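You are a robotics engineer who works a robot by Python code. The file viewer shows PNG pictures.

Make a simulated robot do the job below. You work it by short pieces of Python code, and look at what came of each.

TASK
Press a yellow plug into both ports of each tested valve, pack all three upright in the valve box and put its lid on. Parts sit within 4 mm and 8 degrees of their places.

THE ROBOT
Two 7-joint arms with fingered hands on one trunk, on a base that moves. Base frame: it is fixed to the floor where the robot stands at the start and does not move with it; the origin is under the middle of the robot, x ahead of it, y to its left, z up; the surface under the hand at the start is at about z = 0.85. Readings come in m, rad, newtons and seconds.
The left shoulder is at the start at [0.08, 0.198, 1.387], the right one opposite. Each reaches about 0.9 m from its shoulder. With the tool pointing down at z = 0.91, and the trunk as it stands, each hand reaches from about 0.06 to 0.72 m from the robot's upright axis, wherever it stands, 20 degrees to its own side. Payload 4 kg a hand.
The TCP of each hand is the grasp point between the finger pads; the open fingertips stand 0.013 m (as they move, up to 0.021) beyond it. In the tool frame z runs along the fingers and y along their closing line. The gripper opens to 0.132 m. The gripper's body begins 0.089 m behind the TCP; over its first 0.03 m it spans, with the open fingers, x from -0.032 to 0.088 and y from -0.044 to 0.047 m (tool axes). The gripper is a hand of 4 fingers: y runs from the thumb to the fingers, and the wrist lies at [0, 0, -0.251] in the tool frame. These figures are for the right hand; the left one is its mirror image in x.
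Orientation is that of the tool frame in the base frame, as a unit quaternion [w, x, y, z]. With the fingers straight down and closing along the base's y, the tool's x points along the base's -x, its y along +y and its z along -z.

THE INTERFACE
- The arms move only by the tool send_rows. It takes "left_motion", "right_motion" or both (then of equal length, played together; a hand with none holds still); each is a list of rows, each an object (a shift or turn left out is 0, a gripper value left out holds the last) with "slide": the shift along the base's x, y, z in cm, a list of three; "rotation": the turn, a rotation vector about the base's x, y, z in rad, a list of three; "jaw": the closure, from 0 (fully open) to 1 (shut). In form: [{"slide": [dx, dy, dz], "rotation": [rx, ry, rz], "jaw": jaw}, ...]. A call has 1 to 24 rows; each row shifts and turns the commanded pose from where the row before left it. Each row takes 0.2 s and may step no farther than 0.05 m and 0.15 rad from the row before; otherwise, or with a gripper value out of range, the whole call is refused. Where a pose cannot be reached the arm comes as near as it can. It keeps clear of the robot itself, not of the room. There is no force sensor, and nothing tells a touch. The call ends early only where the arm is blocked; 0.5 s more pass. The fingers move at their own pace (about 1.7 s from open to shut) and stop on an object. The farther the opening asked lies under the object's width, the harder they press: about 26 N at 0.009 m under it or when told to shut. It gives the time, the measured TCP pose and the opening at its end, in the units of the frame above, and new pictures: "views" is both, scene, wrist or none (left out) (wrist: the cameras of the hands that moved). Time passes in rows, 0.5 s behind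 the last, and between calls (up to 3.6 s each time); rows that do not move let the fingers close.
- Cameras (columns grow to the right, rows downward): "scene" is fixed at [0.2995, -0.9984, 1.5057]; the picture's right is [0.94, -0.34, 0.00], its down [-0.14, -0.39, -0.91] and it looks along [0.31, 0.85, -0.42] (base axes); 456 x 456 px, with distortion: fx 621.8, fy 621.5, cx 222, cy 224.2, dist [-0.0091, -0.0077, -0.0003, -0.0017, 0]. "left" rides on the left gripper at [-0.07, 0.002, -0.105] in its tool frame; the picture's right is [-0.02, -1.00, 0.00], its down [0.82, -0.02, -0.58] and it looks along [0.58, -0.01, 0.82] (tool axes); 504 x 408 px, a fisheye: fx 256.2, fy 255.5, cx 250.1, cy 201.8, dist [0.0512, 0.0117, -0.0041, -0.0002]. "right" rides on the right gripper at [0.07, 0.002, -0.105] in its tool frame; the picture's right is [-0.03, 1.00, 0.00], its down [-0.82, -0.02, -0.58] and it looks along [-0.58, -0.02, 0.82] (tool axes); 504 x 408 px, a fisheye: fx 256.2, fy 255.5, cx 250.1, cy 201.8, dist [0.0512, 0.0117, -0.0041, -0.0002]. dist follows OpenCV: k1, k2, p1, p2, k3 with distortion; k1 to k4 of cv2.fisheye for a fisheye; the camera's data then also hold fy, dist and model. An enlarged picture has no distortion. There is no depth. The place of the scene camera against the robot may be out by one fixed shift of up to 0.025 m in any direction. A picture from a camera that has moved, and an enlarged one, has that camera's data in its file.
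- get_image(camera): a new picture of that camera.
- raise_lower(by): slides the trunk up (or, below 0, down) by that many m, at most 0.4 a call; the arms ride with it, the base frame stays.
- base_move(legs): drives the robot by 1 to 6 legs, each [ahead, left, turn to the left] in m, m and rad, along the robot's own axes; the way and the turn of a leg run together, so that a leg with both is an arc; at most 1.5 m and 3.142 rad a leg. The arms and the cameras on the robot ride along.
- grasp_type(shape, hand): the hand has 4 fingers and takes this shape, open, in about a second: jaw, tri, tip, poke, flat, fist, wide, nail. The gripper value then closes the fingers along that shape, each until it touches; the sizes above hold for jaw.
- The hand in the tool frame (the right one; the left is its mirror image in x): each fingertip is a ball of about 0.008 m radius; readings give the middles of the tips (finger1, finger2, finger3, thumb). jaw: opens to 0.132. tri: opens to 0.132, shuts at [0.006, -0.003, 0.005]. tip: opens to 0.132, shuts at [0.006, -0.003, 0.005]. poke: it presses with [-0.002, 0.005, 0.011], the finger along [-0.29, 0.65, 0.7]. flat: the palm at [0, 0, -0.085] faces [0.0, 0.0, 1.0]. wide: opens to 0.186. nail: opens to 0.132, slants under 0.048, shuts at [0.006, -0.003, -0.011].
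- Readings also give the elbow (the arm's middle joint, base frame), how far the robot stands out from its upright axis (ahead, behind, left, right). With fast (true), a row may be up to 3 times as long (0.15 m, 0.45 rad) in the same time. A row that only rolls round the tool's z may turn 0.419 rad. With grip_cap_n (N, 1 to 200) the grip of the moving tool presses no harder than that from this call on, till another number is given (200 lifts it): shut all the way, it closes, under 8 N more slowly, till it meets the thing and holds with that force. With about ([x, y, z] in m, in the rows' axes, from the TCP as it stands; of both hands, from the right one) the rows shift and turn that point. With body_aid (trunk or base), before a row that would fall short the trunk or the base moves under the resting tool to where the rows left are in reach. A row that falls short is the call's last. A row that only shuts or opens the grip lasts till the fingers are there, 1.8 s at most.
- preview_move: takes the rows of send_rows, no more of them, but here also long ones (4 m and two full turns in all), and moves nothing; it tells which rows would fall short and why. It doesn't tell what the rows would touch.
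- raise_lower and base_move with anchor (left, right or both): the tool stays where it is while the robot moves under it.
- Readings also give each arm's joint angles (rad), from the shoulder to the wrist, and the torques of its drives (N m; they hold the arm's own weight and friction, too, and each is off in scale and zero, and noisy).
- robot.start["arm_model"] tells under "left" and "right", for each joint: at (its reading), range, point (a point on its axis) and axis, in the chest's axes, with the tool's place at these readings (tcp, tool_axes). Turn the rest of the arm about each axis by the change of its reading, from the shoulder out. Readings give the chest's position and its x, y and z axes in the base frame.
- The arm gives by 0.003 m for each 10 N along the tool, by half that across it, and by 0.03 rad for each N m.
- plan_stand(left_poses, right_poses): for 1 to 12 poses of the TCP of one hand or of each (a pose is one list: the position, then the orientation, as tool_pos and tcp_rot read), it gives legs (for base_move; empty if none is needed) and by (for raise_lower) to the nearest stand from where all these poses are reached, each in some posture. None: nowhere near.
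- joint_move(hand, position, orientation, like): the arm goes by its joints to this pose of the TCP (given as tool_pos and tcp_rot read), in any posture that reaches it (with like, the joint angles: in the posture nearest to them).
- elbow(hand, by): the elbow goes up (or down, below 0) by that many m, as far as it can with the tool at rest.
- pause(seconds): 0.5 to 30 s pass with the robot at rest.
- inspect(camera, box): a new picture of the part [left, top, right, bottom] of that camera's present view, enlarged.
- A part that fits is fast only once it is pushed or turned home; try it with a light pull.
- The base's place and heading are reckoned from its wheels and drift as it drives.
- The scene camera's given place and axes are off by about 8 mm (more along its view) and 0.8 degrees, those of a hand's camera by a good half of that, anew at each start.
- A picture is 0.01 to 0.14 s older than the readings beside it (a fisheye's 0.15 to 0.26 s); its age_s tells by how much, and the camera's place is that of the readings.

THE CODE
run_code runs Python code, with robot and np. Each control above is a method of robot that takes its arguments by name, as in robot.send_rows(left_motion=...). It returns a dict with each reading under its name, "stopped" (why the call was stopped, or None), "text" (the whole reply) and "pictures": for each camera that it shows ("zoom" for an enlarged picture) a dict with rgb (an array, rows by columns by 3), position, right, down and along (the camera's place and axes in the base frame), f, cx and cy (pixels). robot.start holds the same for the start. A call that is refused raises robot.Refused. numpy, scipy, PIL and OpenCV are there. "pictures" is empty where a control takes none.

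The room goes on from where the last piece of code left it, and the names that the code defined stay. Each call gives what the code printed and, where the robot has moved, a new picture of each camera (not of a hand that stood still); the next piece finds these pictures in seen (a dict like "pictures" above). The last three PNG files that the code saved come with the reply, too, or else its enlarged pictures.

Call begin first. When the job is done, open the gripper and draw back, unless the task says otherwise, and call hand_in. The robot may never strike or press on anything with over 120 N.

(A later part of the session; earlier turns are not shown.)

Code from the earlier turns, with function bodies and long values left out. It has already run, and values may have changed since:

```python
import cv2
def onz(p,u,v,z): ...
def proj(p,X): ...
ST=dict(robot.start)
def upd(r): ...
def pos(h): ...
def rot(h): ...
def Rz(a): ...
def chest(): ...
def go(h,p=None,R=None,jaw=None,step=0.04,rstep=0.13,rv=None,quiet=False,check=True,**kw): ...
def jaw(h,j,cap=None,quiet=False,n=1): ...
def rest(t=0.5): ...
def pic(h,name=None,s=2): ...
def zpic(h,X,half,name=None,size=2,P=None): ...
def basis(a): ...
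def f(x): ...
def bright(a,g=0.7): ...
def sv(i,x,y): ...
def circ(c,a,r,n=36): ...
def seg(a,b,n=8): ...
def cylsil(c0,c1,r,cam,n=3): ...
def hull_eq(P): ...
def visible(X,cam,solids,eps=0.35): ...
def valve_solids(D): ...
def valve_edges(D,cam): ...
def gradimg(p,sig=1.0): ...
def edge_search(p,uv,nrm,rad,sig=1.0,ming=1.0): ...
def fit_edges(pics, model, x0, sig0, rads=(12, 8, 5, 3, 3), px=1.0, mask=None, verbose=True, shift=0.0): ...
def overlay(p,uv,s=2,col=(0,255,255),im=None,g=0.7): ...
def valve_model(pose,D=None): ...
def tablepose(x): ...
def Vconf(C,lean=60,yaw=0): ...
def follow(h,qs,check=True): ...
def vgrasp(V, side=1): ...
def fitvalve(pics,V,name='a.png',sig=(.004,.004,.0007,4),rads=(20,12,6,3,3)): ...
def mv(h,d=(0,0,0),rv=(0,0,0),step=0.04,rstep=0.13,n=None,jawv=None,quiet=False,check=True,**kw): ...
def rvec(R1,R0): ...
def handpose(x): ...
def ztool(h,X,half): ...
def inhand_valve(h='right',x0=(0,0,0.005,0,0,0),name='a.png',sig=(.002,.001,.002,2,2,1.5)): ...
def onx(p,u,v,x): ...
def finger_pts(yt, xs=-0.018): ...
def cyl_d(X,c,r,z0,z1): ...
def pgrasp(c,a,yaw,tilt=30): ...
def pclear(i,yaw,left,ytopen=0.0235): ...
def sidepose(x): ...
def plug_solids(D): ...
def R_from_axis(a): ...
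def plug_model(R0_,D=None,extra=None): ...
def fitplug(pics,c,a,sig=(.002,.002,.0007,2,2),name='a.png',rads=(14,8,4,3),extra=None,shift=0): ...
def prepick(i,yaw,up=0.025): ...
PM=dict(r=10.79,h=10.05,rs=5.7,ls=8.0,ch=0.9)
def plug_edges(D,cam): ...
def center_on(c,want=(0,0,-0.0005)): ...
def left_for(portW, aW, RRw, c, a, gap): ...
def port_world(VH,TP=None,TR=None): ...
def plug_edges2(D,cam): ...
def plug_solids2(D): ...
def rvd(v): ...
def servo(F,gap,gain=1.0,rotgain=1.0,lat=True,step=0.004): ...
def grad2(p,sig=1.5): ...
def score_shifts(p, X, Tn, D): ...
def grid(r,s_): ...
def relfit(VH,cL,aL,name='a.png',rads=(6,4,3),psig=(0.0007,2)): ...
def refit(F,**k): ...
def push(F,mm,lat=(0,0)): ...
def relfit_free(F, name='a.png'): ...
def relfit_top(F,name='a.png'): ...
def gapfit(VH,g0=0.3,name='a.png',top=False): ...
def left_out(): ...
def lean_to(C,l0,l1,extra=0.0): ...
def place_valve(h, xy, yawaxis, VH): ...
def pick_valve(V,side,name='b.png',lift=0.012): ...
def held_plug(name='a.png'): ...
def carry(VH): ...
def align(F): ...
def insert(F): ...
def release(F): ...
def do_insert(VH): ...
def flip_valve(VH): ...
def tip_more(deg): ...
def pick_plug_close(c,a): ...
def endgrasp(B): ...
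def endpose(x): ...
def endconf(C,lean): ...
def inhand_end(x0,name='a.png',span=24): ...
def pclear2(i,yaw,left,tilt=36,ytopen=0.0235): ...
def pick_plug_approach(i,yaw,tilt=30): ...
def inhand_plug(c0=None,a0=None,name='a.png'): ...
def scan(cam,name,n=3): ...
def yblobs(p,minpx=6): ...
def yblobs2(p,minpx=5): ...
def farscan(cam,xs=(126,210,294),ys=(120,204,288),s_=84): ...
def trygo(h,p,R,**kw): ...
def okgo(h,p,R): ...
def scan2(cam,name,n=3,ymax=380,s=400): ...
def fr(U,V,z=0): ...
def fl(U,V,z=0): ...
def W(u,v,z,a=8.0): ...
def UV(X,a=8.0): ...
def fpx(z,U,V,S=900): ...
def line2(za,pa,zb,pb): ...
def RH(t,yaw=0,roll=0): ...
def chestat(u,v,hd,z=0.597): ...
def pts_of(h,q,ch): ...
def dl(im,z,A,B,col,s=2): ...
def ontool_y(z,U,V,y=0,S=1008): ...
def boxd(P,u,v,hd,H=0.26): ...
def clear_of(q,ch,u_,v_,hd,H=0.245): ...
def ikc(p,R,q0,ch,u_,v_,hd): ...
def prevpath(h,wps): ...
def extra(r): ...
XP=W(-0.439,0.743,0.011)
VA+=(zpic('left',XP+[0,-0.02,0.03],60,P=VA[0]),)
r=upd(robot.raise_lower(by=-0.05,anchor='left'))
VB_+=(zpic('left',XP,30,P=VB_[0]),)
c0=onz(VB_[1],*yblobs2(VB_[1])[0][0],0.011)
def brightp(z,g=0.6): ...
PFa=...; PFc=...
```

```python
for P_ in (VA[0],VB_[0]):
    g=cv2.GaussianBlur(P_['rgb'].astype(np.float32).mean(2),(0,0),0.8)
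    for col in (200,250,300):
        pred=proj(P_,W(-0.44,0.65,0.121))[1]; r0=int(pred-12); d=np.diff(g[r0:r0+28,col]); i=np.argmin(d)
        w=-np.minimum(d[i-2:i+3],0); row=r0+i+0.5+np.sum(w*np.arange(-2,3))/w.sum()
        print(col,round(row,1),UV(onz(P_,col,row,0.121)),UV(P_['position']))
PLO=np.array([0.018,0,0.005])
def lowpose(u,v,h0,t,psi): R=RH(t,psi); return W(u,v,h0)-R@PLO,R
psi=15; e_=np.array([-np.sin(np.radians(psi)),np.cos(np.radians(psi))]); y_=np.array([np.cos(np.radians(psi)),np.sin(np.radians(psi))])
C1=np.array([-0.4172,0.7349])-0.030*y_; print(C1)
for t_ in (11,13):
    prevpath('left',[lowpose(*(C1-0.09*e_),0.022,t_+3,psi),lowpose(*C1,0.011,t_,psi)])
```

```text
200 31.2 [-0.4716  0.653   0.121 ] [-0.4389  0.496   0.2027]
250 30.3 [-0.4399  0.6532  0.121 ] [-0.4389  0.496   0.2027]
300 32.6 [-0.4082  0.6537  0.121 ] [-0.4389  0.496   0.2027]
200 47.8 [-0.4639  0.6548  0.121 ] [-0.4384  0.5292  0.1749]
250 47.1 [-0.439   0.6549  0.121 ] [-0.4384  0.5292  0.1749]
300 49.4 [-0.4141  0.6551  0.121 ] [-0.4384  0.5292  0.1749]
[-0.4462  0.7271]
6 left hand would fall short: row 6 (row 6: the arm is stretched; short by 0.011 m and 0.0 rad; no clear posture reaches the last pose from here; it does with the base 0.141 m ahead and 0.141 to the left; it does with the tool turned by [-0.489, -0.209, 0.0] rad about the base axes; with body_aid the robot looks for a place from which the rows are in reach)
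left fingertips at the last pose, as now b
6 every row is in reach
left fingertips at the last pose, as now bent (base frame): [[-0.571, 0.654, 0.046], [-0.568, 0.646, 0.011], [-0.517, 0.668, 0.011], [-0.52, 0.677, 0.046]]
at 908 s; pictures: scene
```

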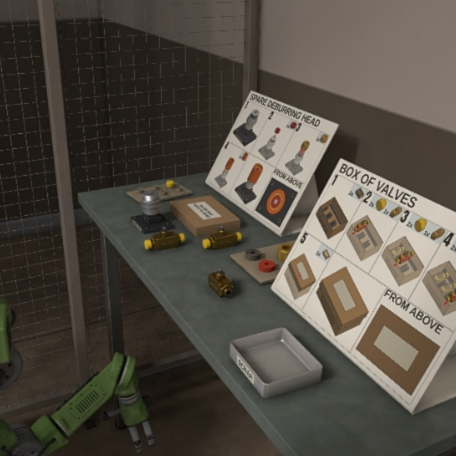

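```python
jaw('left',0.665,n=3)
p,R=lowpose(*(C1-0.075*e_),0.02,15,psi)
go('left',p,R,step=0.012,rstep=0.05)
print(UV(ST['left_elbow']),ST['chest position'],ST['left_joint torques'])
r=upd(robot.raise_lower(by=-0.03,anchor='left')); print(extra(r),ST['left_joint angles'],UV(ST['left_elbow']),UV(pos('left')),ST['left_joint torques'])
rd=np.array([-0.892,-0.452])
for t_ in (11,12,13):
    prevpath('left',[lowpose(*C1,0.011,t_,psi),lowpose(*(C1+0.05*rd),0.011,t_,psi)])
```

```text
jaw 0.665 0.0433 [[-0.0181, 0.0302, 0.005], [0.0178, 0.0291, 0.0047], [0.0182, -0.0301, 0.0062], [-0.0185, -0.0301, 0.0058]]
left pos [-0.5134  0.5891  0.0383] open 0.0436 J [ 1.23  0.01  0.17  0.58  2.28 -0.99 -0.61] perr [ 0.3  0.3 -0.4] rerr [0.36 0.18 0.32]
[-0.2028  0.3277  0.3478] [0.0106, 0.1786, 0.6741] [-0.18, 4.58, 8.06, 5.9, 0.57, -0.65, 0.04]
['t: 912.1', 'left hand out of reach, approached as far as the arm can: row 1', 'trunk travel left (down, up): [-0.084, 0.756]', 'robot x, y, heading: [0.0129, 0.1793, 1.514]', 'chest position: [0.0106, 0.1787, 0.6741]'] [1.229, 0.017, 0.166, 0.579, 2.283, -0.988, -0.607] [-0.2041  0.3254  0.3485] [-0.4264  0.6546  0.038 ] [-0.57, 5.43, 7.44, 5.39, 0.78, -0.68, -0.01]
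5 left hand would fall short: row 2, 3, 4, 5 (row 2: the arm is stretched; short by 0.01 m and 0.0 rad; the last pose is in reach with the trunk moved by -0.05 m; with body_aid the robot looks for a place from which the rows are in reach)
left fingertips at the last pose, as now bent (base frame): [[-0.614, 0.624, 0.047], [-0.611, 0.618, 0.012], [-0.556, 0.641, 0.012], [-0.559, 0.649, 0.047]]
5 left hand would fall short: row 2, 3, 4, 5 (row 2: the arm is stretched; short by 0.006 m and 0.0 rad; the last pose is in reach with the trunk moved by -0.05 m; with body_aid the robot looks for a place from which the rows are in reach)
left fingertips at the last pose, as now bent (base frame): [[-0.614, 0.625, 0.047], [-0.611, 0.618, 0.012], [-0.555, 0.641, 0.012], [-0.559, 0.649, 0.047]]
5 left hand would fall short: row 3, 4, 5 (row 3: the arm is stretched; short by 0.027 m and 0.017 rad; the last pose is in reach with the trunk moved by -0.05 m; with body_aid the robot looks for a place from which the rows are in reach)
left fingertips at the last pose, as now bent (base frame): [[-0.614, 0.626, 0.047], [-0.611, 0.618, 0.012], [-0.556, 0.641, 0.012], [-0.559, 0.65, 0.047]]
at 912 s; pictures: scene, left
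```

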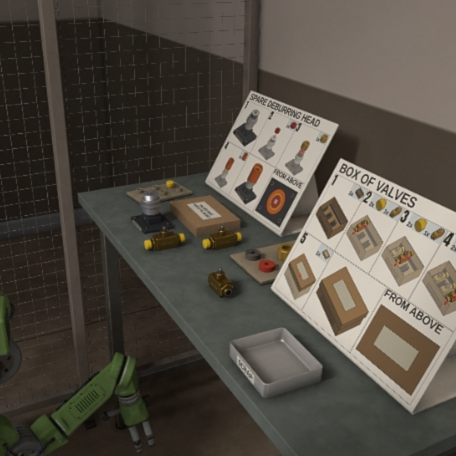

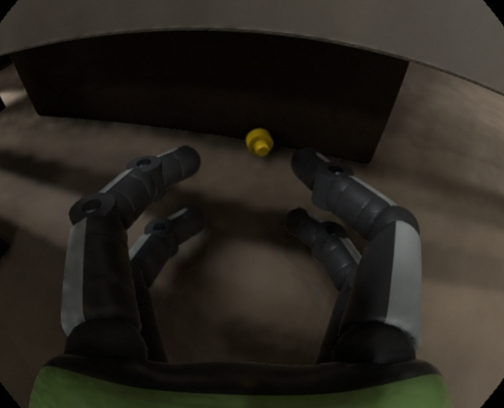

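```python
b=ST['robot x, y, heading']; ub,vb,_=UV([b[0],b[1],0]); hb=np.degrees(b[2])
q=np.array(ST['left_joint angles']); print(ub,vb,hb,np.round(clear_of(q,chest(),ub,vb,hb),3))
res=[]
path=[lowpose(*(C1-0.075*e_),0.02,15,psi),lowpose(*C1,0.011,12,psi),lowpose(*(C1+0.05*rd),0.011,12,psi)]
for hd in (72,80,87,95):
  for u_ in (0.04,0.08,0.12):
    for v_ in (0.12,0.18,0.24,0.30):
      for cz in (0.60,0.63):
        ch=chestat(u_,v_,hd,cz); q0=q.copy(); ok=True; cl=[]; Q=[]
        for p,R in path:
            qq,e=ikc(p,R,q0,ch,u_,v_,hd); q0=qq; Q.append(qq)
            if e>1e-3: ok=False;break
            cl.append(float(round(clear_of(qq,ch,u_,v_,hd).min(),3)))
        if ok: res.append((min(cl),cl,hd,u_,v_,cz,np.round(Q[0],2).tolist()[:4],np.round(Q[2],2).tolist()[:4]))
for x in sorted(res,reverse=True)[:14]: print(x)
```

```text
0.0377 0.1758 86.74581018280664 [0.11  0.081 0.079 0.079 0.112 0.146 0.18  0.214 0.214 0.255 0.308 0.37 ]
(0.112, [0.112, 0.151, 0.192], 87, 0.12, 0.24, 0.6, [1.55, -0.18, 0.89, 0.13], [1.47, 0.59, -0.11, 0.27])
(0.11, [0.11, 0.157, 0.192], 72, 0.08, 0.18, 0.6, [1.75, -0.18, 0.89, 0.13], [1.68, 0.64, -0.21, 0.33])
(0.104, [0.104, 0.136, 0.182], 87, 0.12, 0.3, 0.6, [1.74, -0.22, 0.93, 0.13], [1.62, 0.39, 0.23, 0.14])
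(0.102, [0.102, 0.14, 0.184], 95, 0.12, 0.24, 0.6, [1.32, -0.21, 0.92, 0.13], [1.25, 0.5, 0.06, 0.18])
(0.101, [0.101, 0.146, 0.185], 80, 0.08, 0.18, 0.6, [1.53, -0.24, 0.95, 0.13], [1.47, 0.43, 0.17, 0.15])
(0.1, [0.1, 0.152, 0.187], 72, 0.04, 0.12, 0.6, [1.52, -0.25, 0.96, 0.13], [1.49, 0.43, 0.17, 0.14])
(0.096, [0.096, 0.126, 0.152], 95, 0.12, 0.3, 0.6, [1.51, -0.27, 0.98, 0.13], [1.41, 0.27, 0.3, 0.25])
(0.095, [0.095, 0.124, 0.164], 87, 0.08, 0.3, 0.63, [1.74, -0.25, 0.87, 0.13], [1.61, 0.35, 0.13, 0.2])
(0.094, [0.094, 0.136, 0.174], 87, 0.08, 0.18, 0.6, [1.32, -0.27, 0.97, 0.13], [1.28, 0.38, 0.24, 0.14])
(0.094, [0.094, 0.134, 0.179], 80, 0.04, 0.18, 0.63, [1.47, -0.27, 0.88, 0.13], [1.42, 0.51, -0.05, 0.18])
(0.093, [0.093, 0.128, 0.163], 95, 0.08, 0.24, 0.63, [1.27, -0.24, 0.86, 0.13], [1.21, 0.56, -0.21, 0.33])
(0.092, [0.092, 0.137, 0.172], 80, 0.04, 0.12, 0.6, [1.28, -0.28, 0.98, 0.13], [1.28, 0.37, 0.25, 0.14])
(0.089, [0.089, 0.125, 0.156], 80, 0.08, 0.24, 0.6, [1.72, -0.32, 1.02, 0.13], [1.63, 0.22, 0.41, 0.16])
(0.086, [0.086, 0.113, 0.154], 95, 0.08, 0.3, 0.63, [1.5, -0.31, 0.91, 0.13], [1.38, 0.27, 0.25, 0.15])
at 912 s; pictures: none, as the robot has not moved
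```

```python
for k in range(2):
    r=upd(robot.base_move(legs=[[0.0,-0.025,0]],anchor='left')); print(extra(r),ST['left_joint angles'],UV(pos('left')))
    r=upd(robot.raise_lower(by=-0.03,anchor='left')); print(extra(r),ST['left_joint angles'],UV(pos('left')))
for t_ in (11,12,13):
    prevpath('left',[lowpose(*C1,0.011,t_,psi),lowpose(*(C1+0.05*rd),0.011,t_,psi)])
```

```text
['t: 913.3', 'trunk travel left (down, up): [-0.084, 0.756]', 'robot x, y, heading: [0.0313, 0.176, 1.519]', 'chest position: [0.0356, 0.177, 0.6744]'] [1.258, 0.148, 0.096, 0.489, 2.292, -1.026, -0.623] [-0.4265  0.6544  0.0381]
['t: 914.2', 'left hand out of reach, approached as far as the arm can: row 1', 'trunk travel left (down, up): [-0.064, 0.776]', 'robot x, y, heading: [0.0312, 0.176, 1.519]', 'chest position: [0.0347, 0.1779, 0.6579]'] [1.258, 0.026, 0.159, 0.672, 2.169, -0.967, -0.485] [-0.4268  0.6547  0.0382]
['t: 915.5', 'trunk travel left (down, up): [-0.067, 0.773]', 'robot x, y, heading: [0.0593, 0.1743, 1.52]', 'chest position: [0.0598, 0.1752, 0.6574]'] [1.285, 0.155, 0.094, 0.571, 2.19, -1.005, -0.513] [-0.4263  0.655   0.0397]
['t: 916.6', 'left hand out of reach, approached as far as the arm can: row 1', 'trunk travel left (down, up): [-0.046, 0.794]', 'robot x, y, heading: [0.0591, 0.1743, 1.52]', 'chest position: [0.0604, 0.1753, 0.6381]'] [1.285, 0.045, 0.154, 0.74, 2.075, -0.963, -0.372] [-0.4263  0.6551  0.04  ]
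5 left hand would fall short: row 3, 4, 5 (row 3: the arm is stretched; short by 0.019 m and 0.017 rad; no clear posture reaches the last pose from here; it does with the base 0.141 m ahead and 0.141 to the left; it does with the tool turned by [-0.367, -0.087, 0.367] rad about the base axes; with body_aid the robot looks for a place from which the rows are in reach)
left fingertips at the last pose
5 left hand would fall short: row 3, 4, 5 (row 3: the arm is stretched; short by 0.016 m and 0.017 rad; no clear posture reaches the last pose from here; it does with the base 0.141 m ahead and 0.141 to the left; it does with the tool turned by [-0.367, -0.07, 0.367] rad about the base axes; with body_aid the robot looks for a place from which the rows are in reach)
left fingertips at the last pose,
5 left hand would fall short: row 3, 4, 5 (row 3: the arm is stretched; short by 0.01 m and 0.0 rad; no clear posture reaches the last pose from here; it does with the base 0.141 m ahead and 0.141 to the left; it does with the tool turned by [-0.367, -0.07, 0.367] rad about the base axes; with body_aid the robot looks for a place from which the rows are in reach)
left fingertips at the last pose, as
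at 917 s; pictures: scene, right
```

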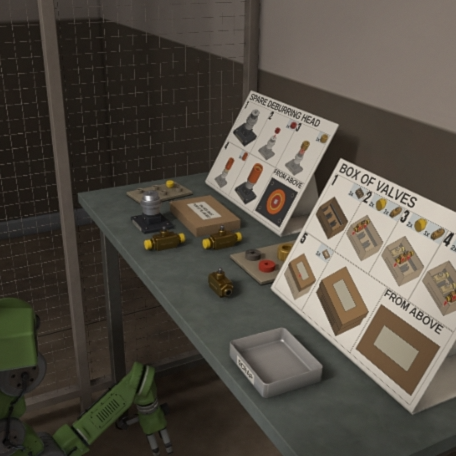

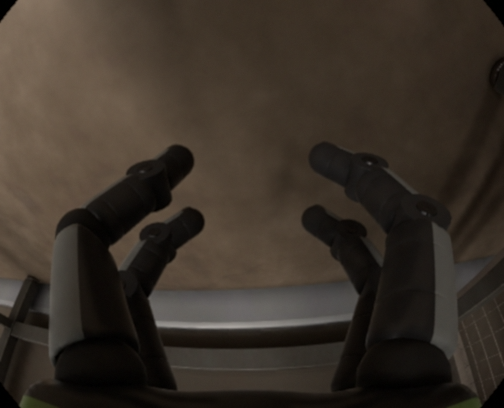

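```python
def floorplug(c,a,half=45,name='a.png',**kw):
    z=zpic('left',c,half); c2,a2=fitplug([brightp(z)],c,a,sig=kw.get('sig',(.003,.003,.0004,4,4)),rads=kw.get('rads',(24,14,8,4,3)),name=name)
    print('UV',UV(c2),UV(a2),'in tool',np.round(z['TR'].T@(c2-z['TP'])*1000,1)); return c2,a2,z
def tipsUV(h='left'): return np.array([UV(pos(h)+rot(h)@np.array(t)) for t in ST[h+'_fingertips']])
rest()
PFc,PFa,z=floorplug(np.r_[PFc[:2],0.0108],PFa,name=None)
cu=UV(PFc)[:2]; au=UV(PFa)[:2]; ru=np.array([au[1],-au[0]])
C1=cu-0.0175*au+0.016*ru-0.030*y_; print(C1)
p,R=lowpose(*(C1-0.025*e_),0.0135,12.5,psi)
go('left',p,R,step=0.006,rstep=0.02); rest()
print(tipsUV(),ST['left_joint torques'],ST['chest position'])
PFc,PFa,z=floorplug(np.r_[PFc[:2],0.0108],PFa,half=60)
```

```text
n 104 med px 0.18 shifts [0. 0.]
plug [-538.5468  673.5042   10.1061] d [ 0.0257 -1.4475 -0.6939] axis [-0.5713  0.8207  0.0088] dtilt [-0.0517  0.0709] sd [0.1057 0.2651 0.2051] [0.2337 0.2825]
UV [-0.4396  0.7419  0.0101] [-0.4515  0.8922  0.0088] in tool [  5.3 -10.   91.9]
[-0.4464  0.7257]
left pos [-0.5315  0.6319  0.032 ] open 0.0436 J [ 1.19  0.39 -0.08  0.46  2.36 -0.99 -0.65] perr [ 1.4 -0.7 -0.2] rerr [0.04 0.11 0.22]
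[[-0.4701  0.7003  0.0489]
 [-0.4675  0.693   0.0141]
 [-0.4102  0.7097  0.0131]
 [-0.4122  0.7171  0.049 ]] [-0.46, 7.91, 8.9, 5.72, 0.63, -0.64, 0.04] [0.0594, 0.1756, 0.638]
n 104 med px 0.22 shifts [0. 0.]
plug [-537.7136  673.2999   10.5913] d [ 0.8332 -0.2043 -0.2087] axis [-0.5714  0.8206  0.009 ] dtilt [0.0089 0.0108] sd [0.0819 0.2127 0.2052] [0.2518 0.3106]
UV [-0.4388  0.7416  0.0106] [-0.4516  0.8922  0.009 ] in tool [ 12.9 -11.3  44.1]
at 920 s; pictures: scene, left, a.png
```

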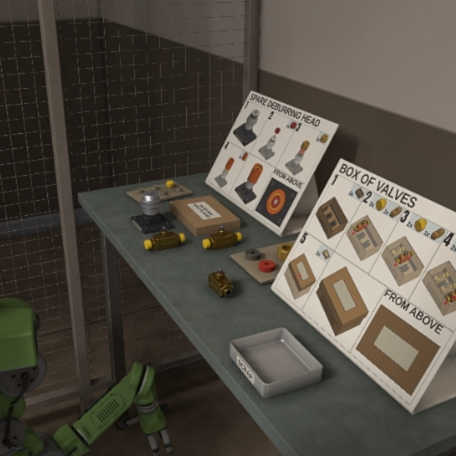

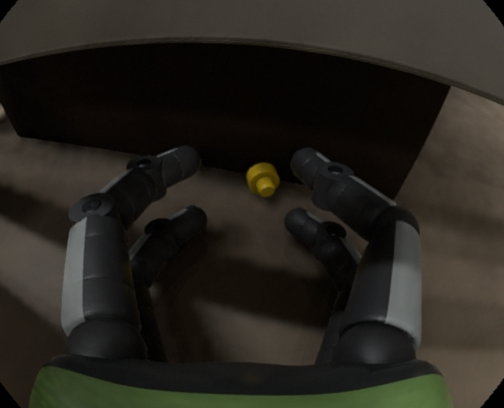

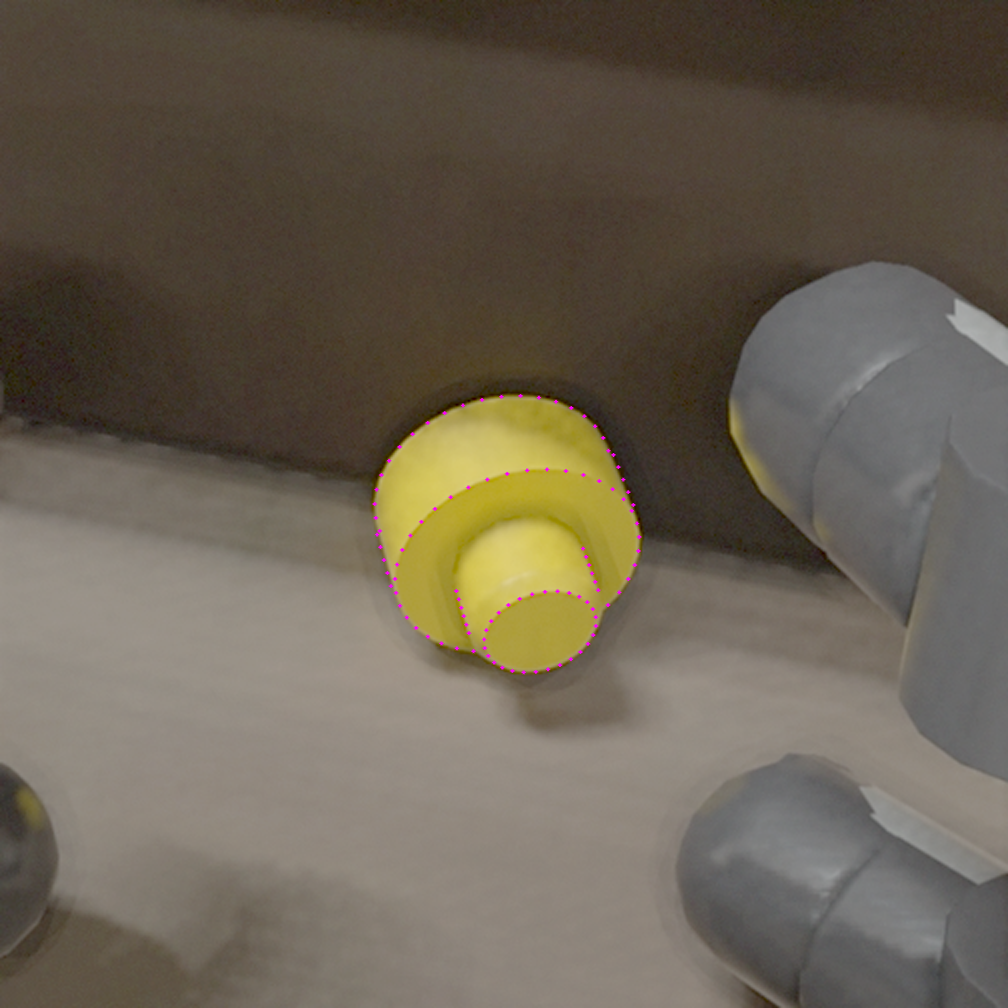

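```python
cu=UV(PFc)[:2]; C1=cu-0.0175*au+0.017*ru-0.030*y_; print(C1)
for back in (0.010,0.004,0.0):
    p,R=lowpose(*(C1-back*e_),0.0115,11.8,psi)
    go('left',p,R,step=0.003,rstep=0.02)
    print(tipsUV()[2:],ST['left_joint torques'])
rest()
PFc,PFa,z=floorplug(np.r_[PFc[:2],0.0108],PFa,half=70)
```

```text
[-0.4447  0.7259]
Traceback (most recent call last):
  File "code144", line 4, in <module>
    go('left',p,R,step=0.003,rstep=0.02)
    ~~^^^^^^^^^^^^^^^^^^^^^^^^^^^^^^^^^^
  File "code11", line 16, in go
    raise RuntimeError('not moved: '+t)
RuntimeError: not moved: left hand would fall short: row 4, 6 (row 4: the arm is stretched; short by 0.004 m and 0.0 rad; no clear posture reaches the last pose from here; it does with the base 0.141 m ahead and 0.141 to the left; it does with the tool turned by [-0.489, -0.209, 0.0] rad about the base axes; with body_aid the robot looks for a place from which the rows are in reach)
left fingertips at the last pose, as now bent (base frame): [[-0.57, 0.643, 0.047], [-0.567, 0.636, 0.011], [-0.511, 0.66, 0.011], [-0.515, 0.667, 0.046]]
at 920 s; pictures: scene
```

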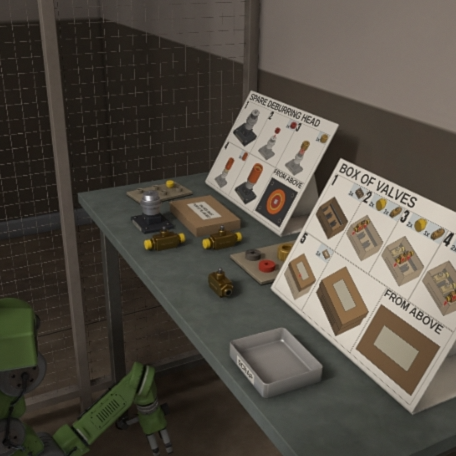

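```python
mv('left',[0,0,0.005])
r=upd(robot.raise_lower(by=-0.03,anchor='left')); print(extra(r),ST['left_joint angles'],UV(pos('left')))
rest()
PFc,PFa,z=floorplug(np.r_[PFc[:2],0.0108],PFa,half=60,name=None)
cu=UV(PFc)[:2]; C1=cu-0.0175*au+0.017*ru-0.030*y_; print(C1)
def swing(p,R,dpsi):
    wr=p+R@np.array([0,0,-0.251]); Q=Rz(dpsi); return wr+Q@(p-wr),Q@R
pf=lowpose(*C1,0.0115,11.8,psi)
prevpath('left',[pf,swing(*pf,12)])
```

```text
left pos [-0.5331  0.6311  0.0383] open 0.0436 J [ 1.19  0.32 -0.03  0.52  2.31 -0.96 -0.6 ]
['t: 921.5', 'trunk travel left (down, up): [-0.016, 0.824]', 'robot x, y, heading: [0.0592, 0.1743, 1.52]', 'chest position: [0.0594, 0.177, 0.6128]'] [1.187, 0.164, 0.051, 0.78, 2.122, -0.88, -0.389] [-0.4402  0.6994  0.0388]
n 102 med px 0.24 shifts [0. 0.]
plug [-538.5141  672.8901   10.8867] d [-0.8005 -0.4098  0.0867] axis [-0.5704  0.8213  0.0093] dtilt [-0.0709  0.022 ] sd [0.0819 0.2137 0.2155] [0.2624 0.3166]
UV [-0.4396  0.7413  0.0109] [-0.4505  0.8927  0.0093] in tool [ 17.7 -11.4  45. ]
[-0.4455  0.7256]
4 every row is in reach
left fingertips at the last pose, as now bent (base frame): [[-0.617, 0.621, 0.046], [-0.612, 0.615, 0.011], [-0.563, 0.649, 0.011], [-0.568, 0.656, 0.046]]
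at 922 s; pictures: scene, right, left, 1758_zoom.png
```

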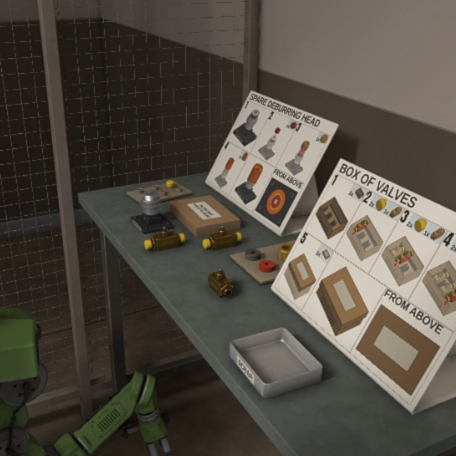

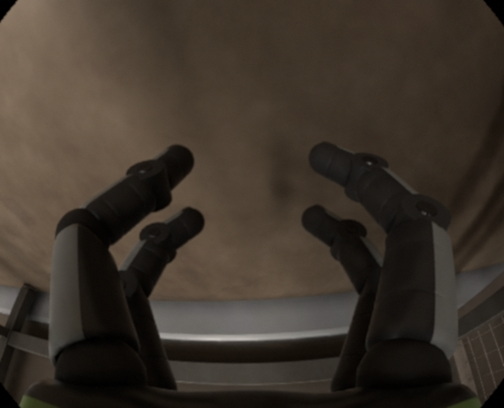

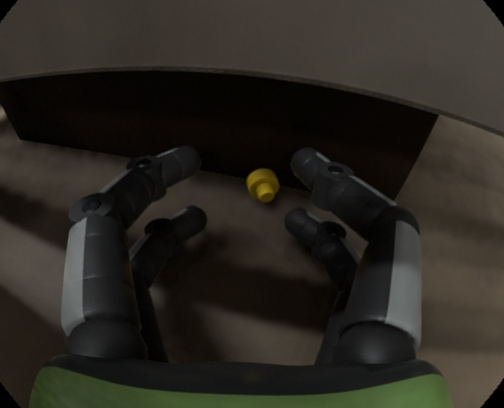

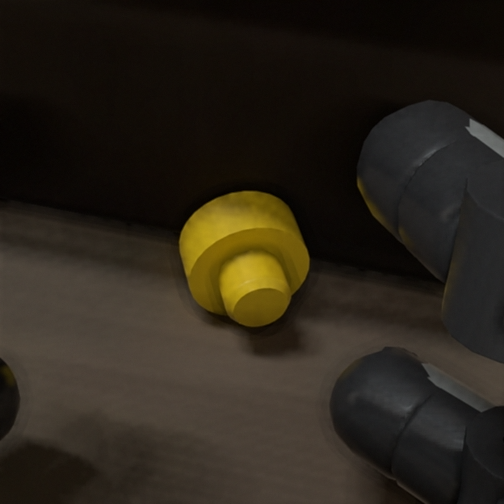

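```python
for back in (0.022,0.010,0.004,0.0):
    p,R=lowpose(*(C1-back*e_),0.0115,11.8,psi)
    go('left',p,R,step=0.003,rstep=0.02)
    print(tipsUV()[2:].tolist(),ST['left_joint torques'])
rest()
PFc,PFa,z=floorplug(np.r_[PFc[:2],0.0108],PFa,half=70)
```

```text
left pos [-0.5324  0.6366  0.031 ] open 0.0436 J [ 1.18  0.24 -0.01  0.69  2.21 -0.92 -0.47] perr [0.7 1.4 0.9] rerr [ 0.06 -0.13 -0.21]
[[-0.4101, 0.7145, 0.012], [-0.412, 0.7213, 0.048]] [-1.01, 7.71, 8.6, 6.31, 0.95, -0.53, -0.04]
left pos [-0.5377  0.6459  0.0286] open 0.0436 J [ 1.16  0.3  -0.04  0.63  2.25 -0.92 -0.52] perr [ 0.1 -0.3 -1.5] rerr [ 0.06 -0.13 -0.21]
[[-0.414, 0.7244, 0.0096], [-0.4159, 0.7313, 0.0456]] [-0.22, 7.74, 8.92, 6.37, 0.59, -0.56, 0.08]
left pos [-0.5397  0.6526  0.0297] open 0.0436 J [ 1.15  0.33 -0.06  0.61  2.29 -0.91 -0.56] perr [ 0.4  0.9 -0.4] rerr [0.11 0.16 0.24]
[[-0.4152, 0.7316, 0.0106], [-0.417, 0.7384, 0.0466]] [-0.8, 8.32, 8.98, 6.43, 0.77, -0.47, 0.01]
left pos [-0.5435  0.6548  0.031 ] open 0.0436 J [ 1.15  0.34 -0.05  0.6   2.26 -0.91 -0.53] perr [-1.8 -0.6  0.9] rerr [-0.1  -0.21 -0.14]
[[-0.4185, 0.734, 0.012], [-0.4205, 0.741, 0.048]] [-0.83, 8.28, 9.15, 6.18, 0.61, -0.46, 0.06]
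n 103 med px 0.25 shifts [0. 0.]
plug [-538.5064  673.7817   10.572 ] d [ 0.0077  0.8915 -0.228 ] axis [-0.5717  0.8204  0.0123] dtilt [0.0944 0.1664] sd [0.067  0.1865 0.2146] [0.2645 0.3419]
UV [-0.4395  0.7422  0.0106] [-0.4519  0.892   0.0123] in tool [ 16.7 -11.6  19.4]
at 927 s; pictures: scene, left, a.png
```

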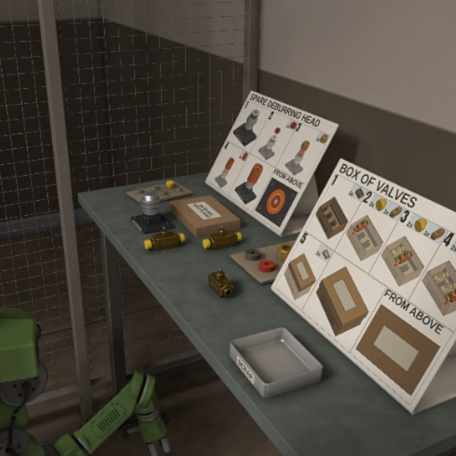

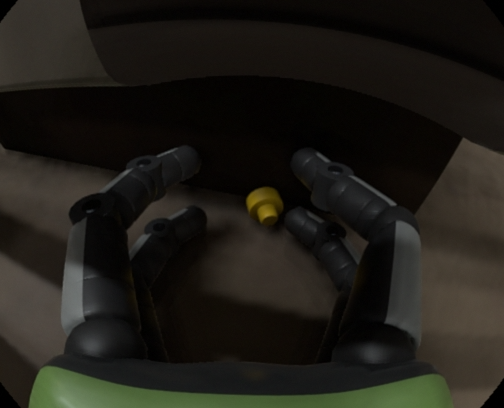

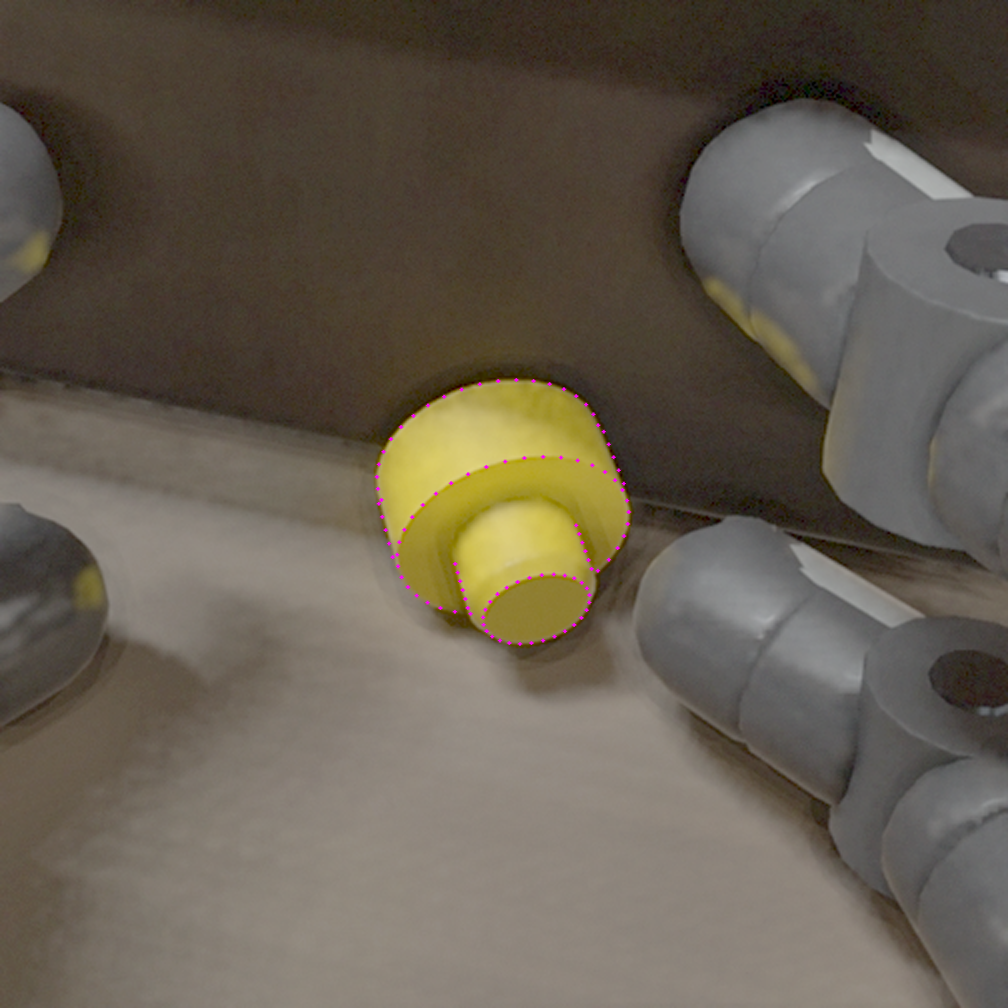

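```python
mv('left',W(-0.010,-0.001,-0.0005),n=8); rest()
print(tipsUV().tolist(),ST['left_joint torques'])
z=zpic('left',PFc,70); c0=onz(z,*max(yblobs2(z),key=lambda b:b[1])[0],0.011); print(UV(c0))
PFc,PFa,z=floorplug(np.r_[c0[:2],0.0108],PFa,half=70)
```

```text
left pos [-0.554   0.6516  0.0297] open 0.0436 J [ 1.17  0.42 -0.09  0.52  2.3  -0.95 -0.56]
[[-0.4892, 0.723, 0.0459], [-0.4865, 0.716, 0.011], [-0.4291, 0.7322, 0.0104], [-0.4311, 0.7392, 0.0464]] [-0.63, 8.59, 9.22, 6.32, 0.71, -0.56, 0.03]
[-0.4457  0.7373  0.011 ]
n 104 med px 0.27 shifts [0. 0.]
plug [-544.6313  669.3847   10.2426] d [-0.6939  1.301  -0.5574] axis [-0.5734  0.8191  0.0135] dtilt [0.1265 0.0675] sd [0.0618 0.1819 0.2109] [0.2694 0.3324]
UV [-0.4462  0.7387  0.0102] [-0.4539  0.891   0.0135] in tool [ 16.1 -14.6  16. ]
at 929 s; pictures: scene, left, a.png
```

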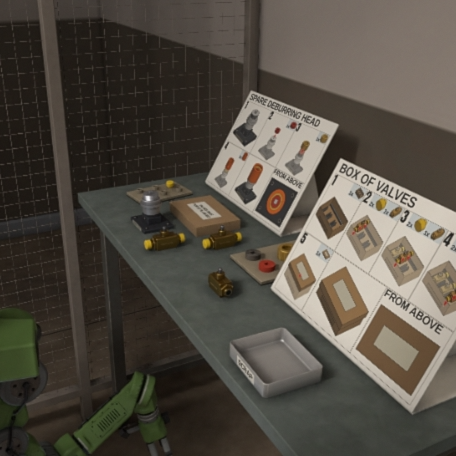

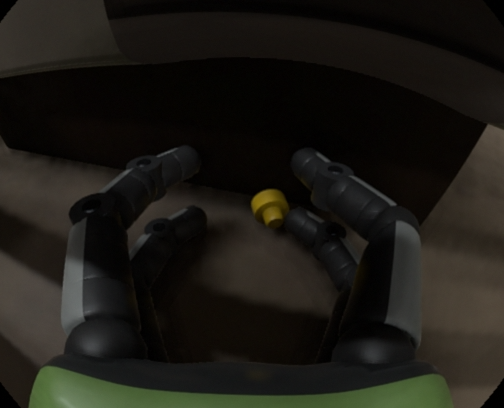

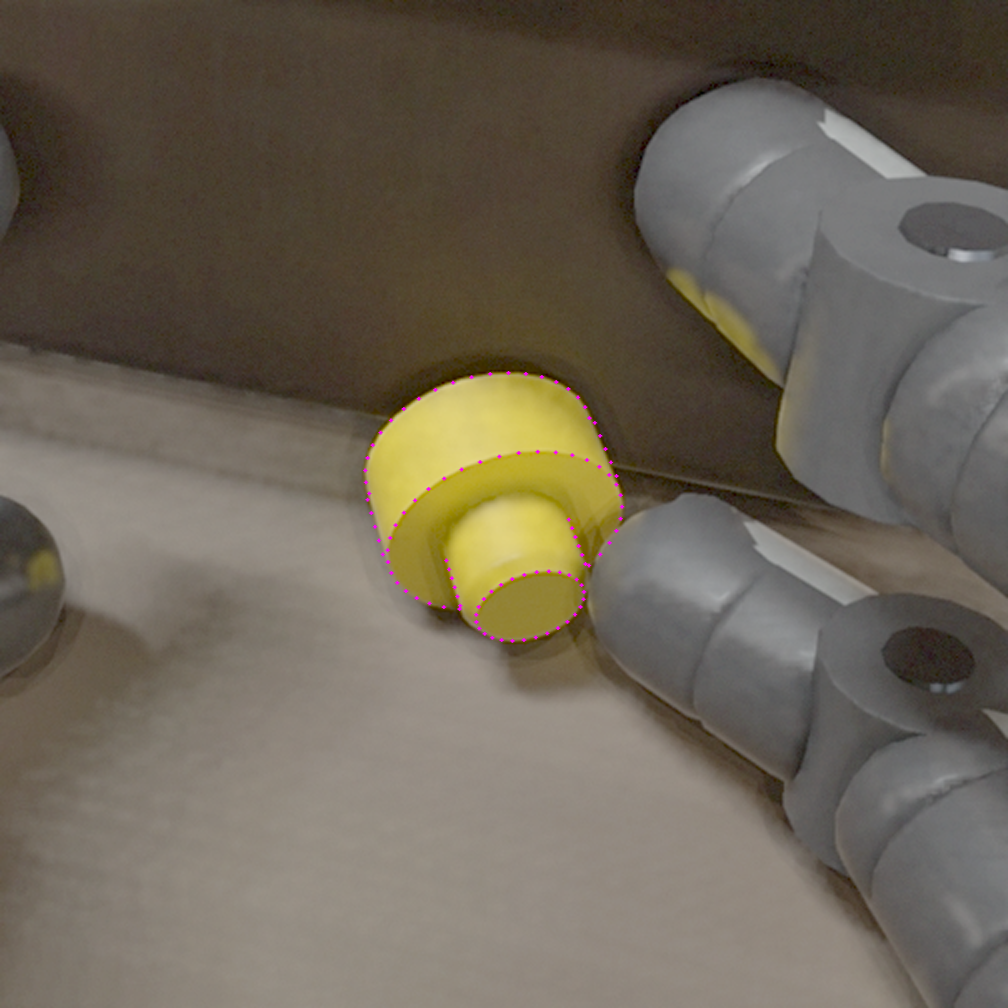

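```python
RB=np.array([0.018,-0.030,0.005])
b0=pos('left')+rot('left')@RB; print(UV(b0))
b1=b0+W(-0.891,-0.454,0)*0.045; b1[2]=0.0112
R=RH(12,27)
go('left',b1-R@RB,R,step=0.0025,rstep=0.02); rest()
print(tipsUV().tolist(),ST['left_joint torques'])
z=zpic('left',PFc+W(-0.891,-0.454,0)*0.045,70); c0=onz(z,*max(yblobs2(z),key=lambda b:b[1])[0],0.011); print(UV(c0))
PFc,PFa,z=floorplug(np.r_[c0[:2],0.0108],PFa,half=70)
```

```text
[-0.4289  0.7311  0.0109]
left pos [-0.5854  0.6218  0.0294] open 0.0436 J [ 1.16  0.32 -0.07  0.64  2.43 -0.74 -0.7 ] perr [ 1.9  1.5 -0.4] rerr [-0.08  0.15 -0.04]
[[-0.5242, 0.6914, 0.0464], [-0.5203, 0.6851, 0.0115], [-0.4676, 0.713, 0.0106], [-0.4707, 0.7194, 0.0465]] [-0.63, 8.02, 9.09, 6.64, 0.53, -0.67, 0.01]
[-0.4906  0.7171  0.011 ]
n 102 med px 0.34 shifts [0. 0.]
plug [-586.0743  642.4239   10.8343] d [-0.4099  0.5962  0.0343] axis [-0.5539  0.8325  0.0118] dtilt [-1.3593 -0.0703] sd [0.1084 0.176  0.2132] [0.279  0.3522]
UV [-0.491   0.7177  0.0108] [-0.4326  0.9015  0.0118] in tool [ 14.7 -11.8  20.3]
at 934 s; pictures: scene, left, a.png
```

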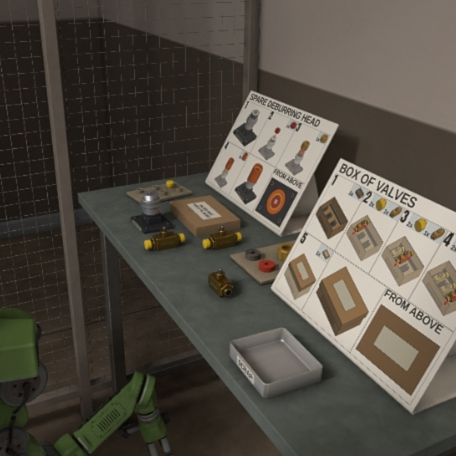

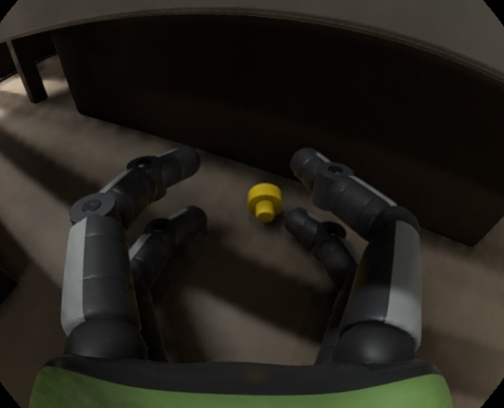

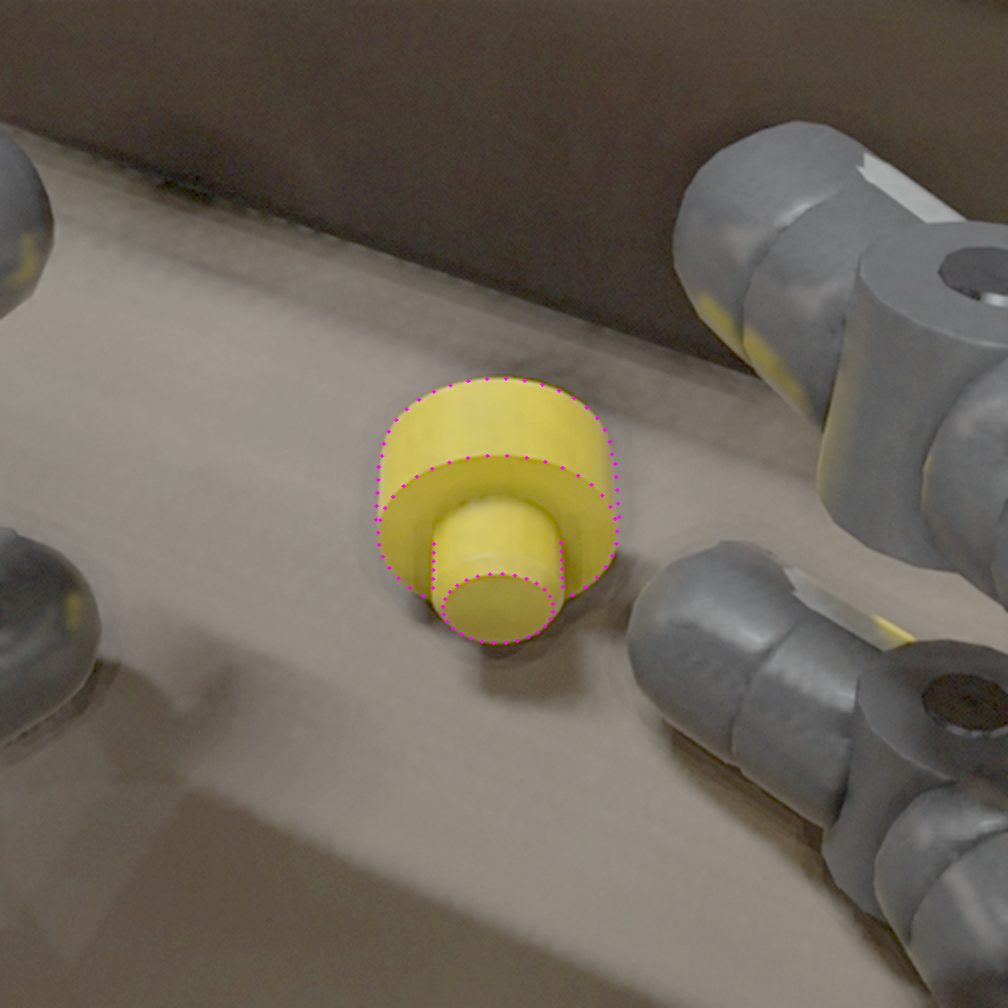

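```python
au=UV(PFa); psi2=np.degrees(np.arctan2(-au[0],au[1])); print(psi2)
cu=UV(PFc)
p,R=lowpose(cu[0]-0.006*au[0]*0-0.014*au[0],cu[1]-0.014*au[1],0.0113,11.8,psi2)
go('left',p,R,step=0.003,rstep=0.02)
p,R=lowpose(cu[0]-0.001*au[0],cu[1]-0.001*au[1],0.0113,11.8,psi2)
go('left',p,R,step=0.003,rstep=0.02); rest()
print(tipsUV().tolist(),ST['left_joint torques'])
PFc,PFa,z=floorplug(np.r_[PFc[:2],0.0108],PFa,half=70)
```

```text
25.6348069279319
left pos [-0.5783  0.6287  0.0304] open 0.0436 J [ 1.14  0.3  -0.06  0.67  2.43 -0.72 -0.7 ] perr [-0.6 -1.   0.5] rerr [-0.32 -0.04  0.85]
left pos [-0.5848  0.6412  0.0286] open 0.0436 J [ 1.13  0.44 -0.13  0.52  2.53 -0.8  -0.78] perr [ 0.1  0.7 -1.3] rerr [ 0.33  0.28 -0.23]
[[-0.5208, 0.7112, 0.0455], [-0.5171, 0.705, 0.0105], [-0.4637, 0.7316, 0.0097], [-0.4667, 0.7378, 0.0458]] [-0.7, 8.71, 9.13, 6.28, 0.52, -0.72, 0.0]
n 104 med px 0.26 shifts [0. 0.]
plug [-585.5976  642.0365   10.5513] d [ 0.4767 -0.3874 -0.2487] axis [-0.5567  0.8307  0.0044] dtilt [ 0.1831 -0.4274] sd [0.0968 0.1314 0.2022] [0.2421 0.3015]
UV [-0.4905  0.7173  0.0106] [-0.4357  0.9001  0.0044] in tool [17.7  1.   4.4]
at 937 s; pictures: scene, left, a.png
```

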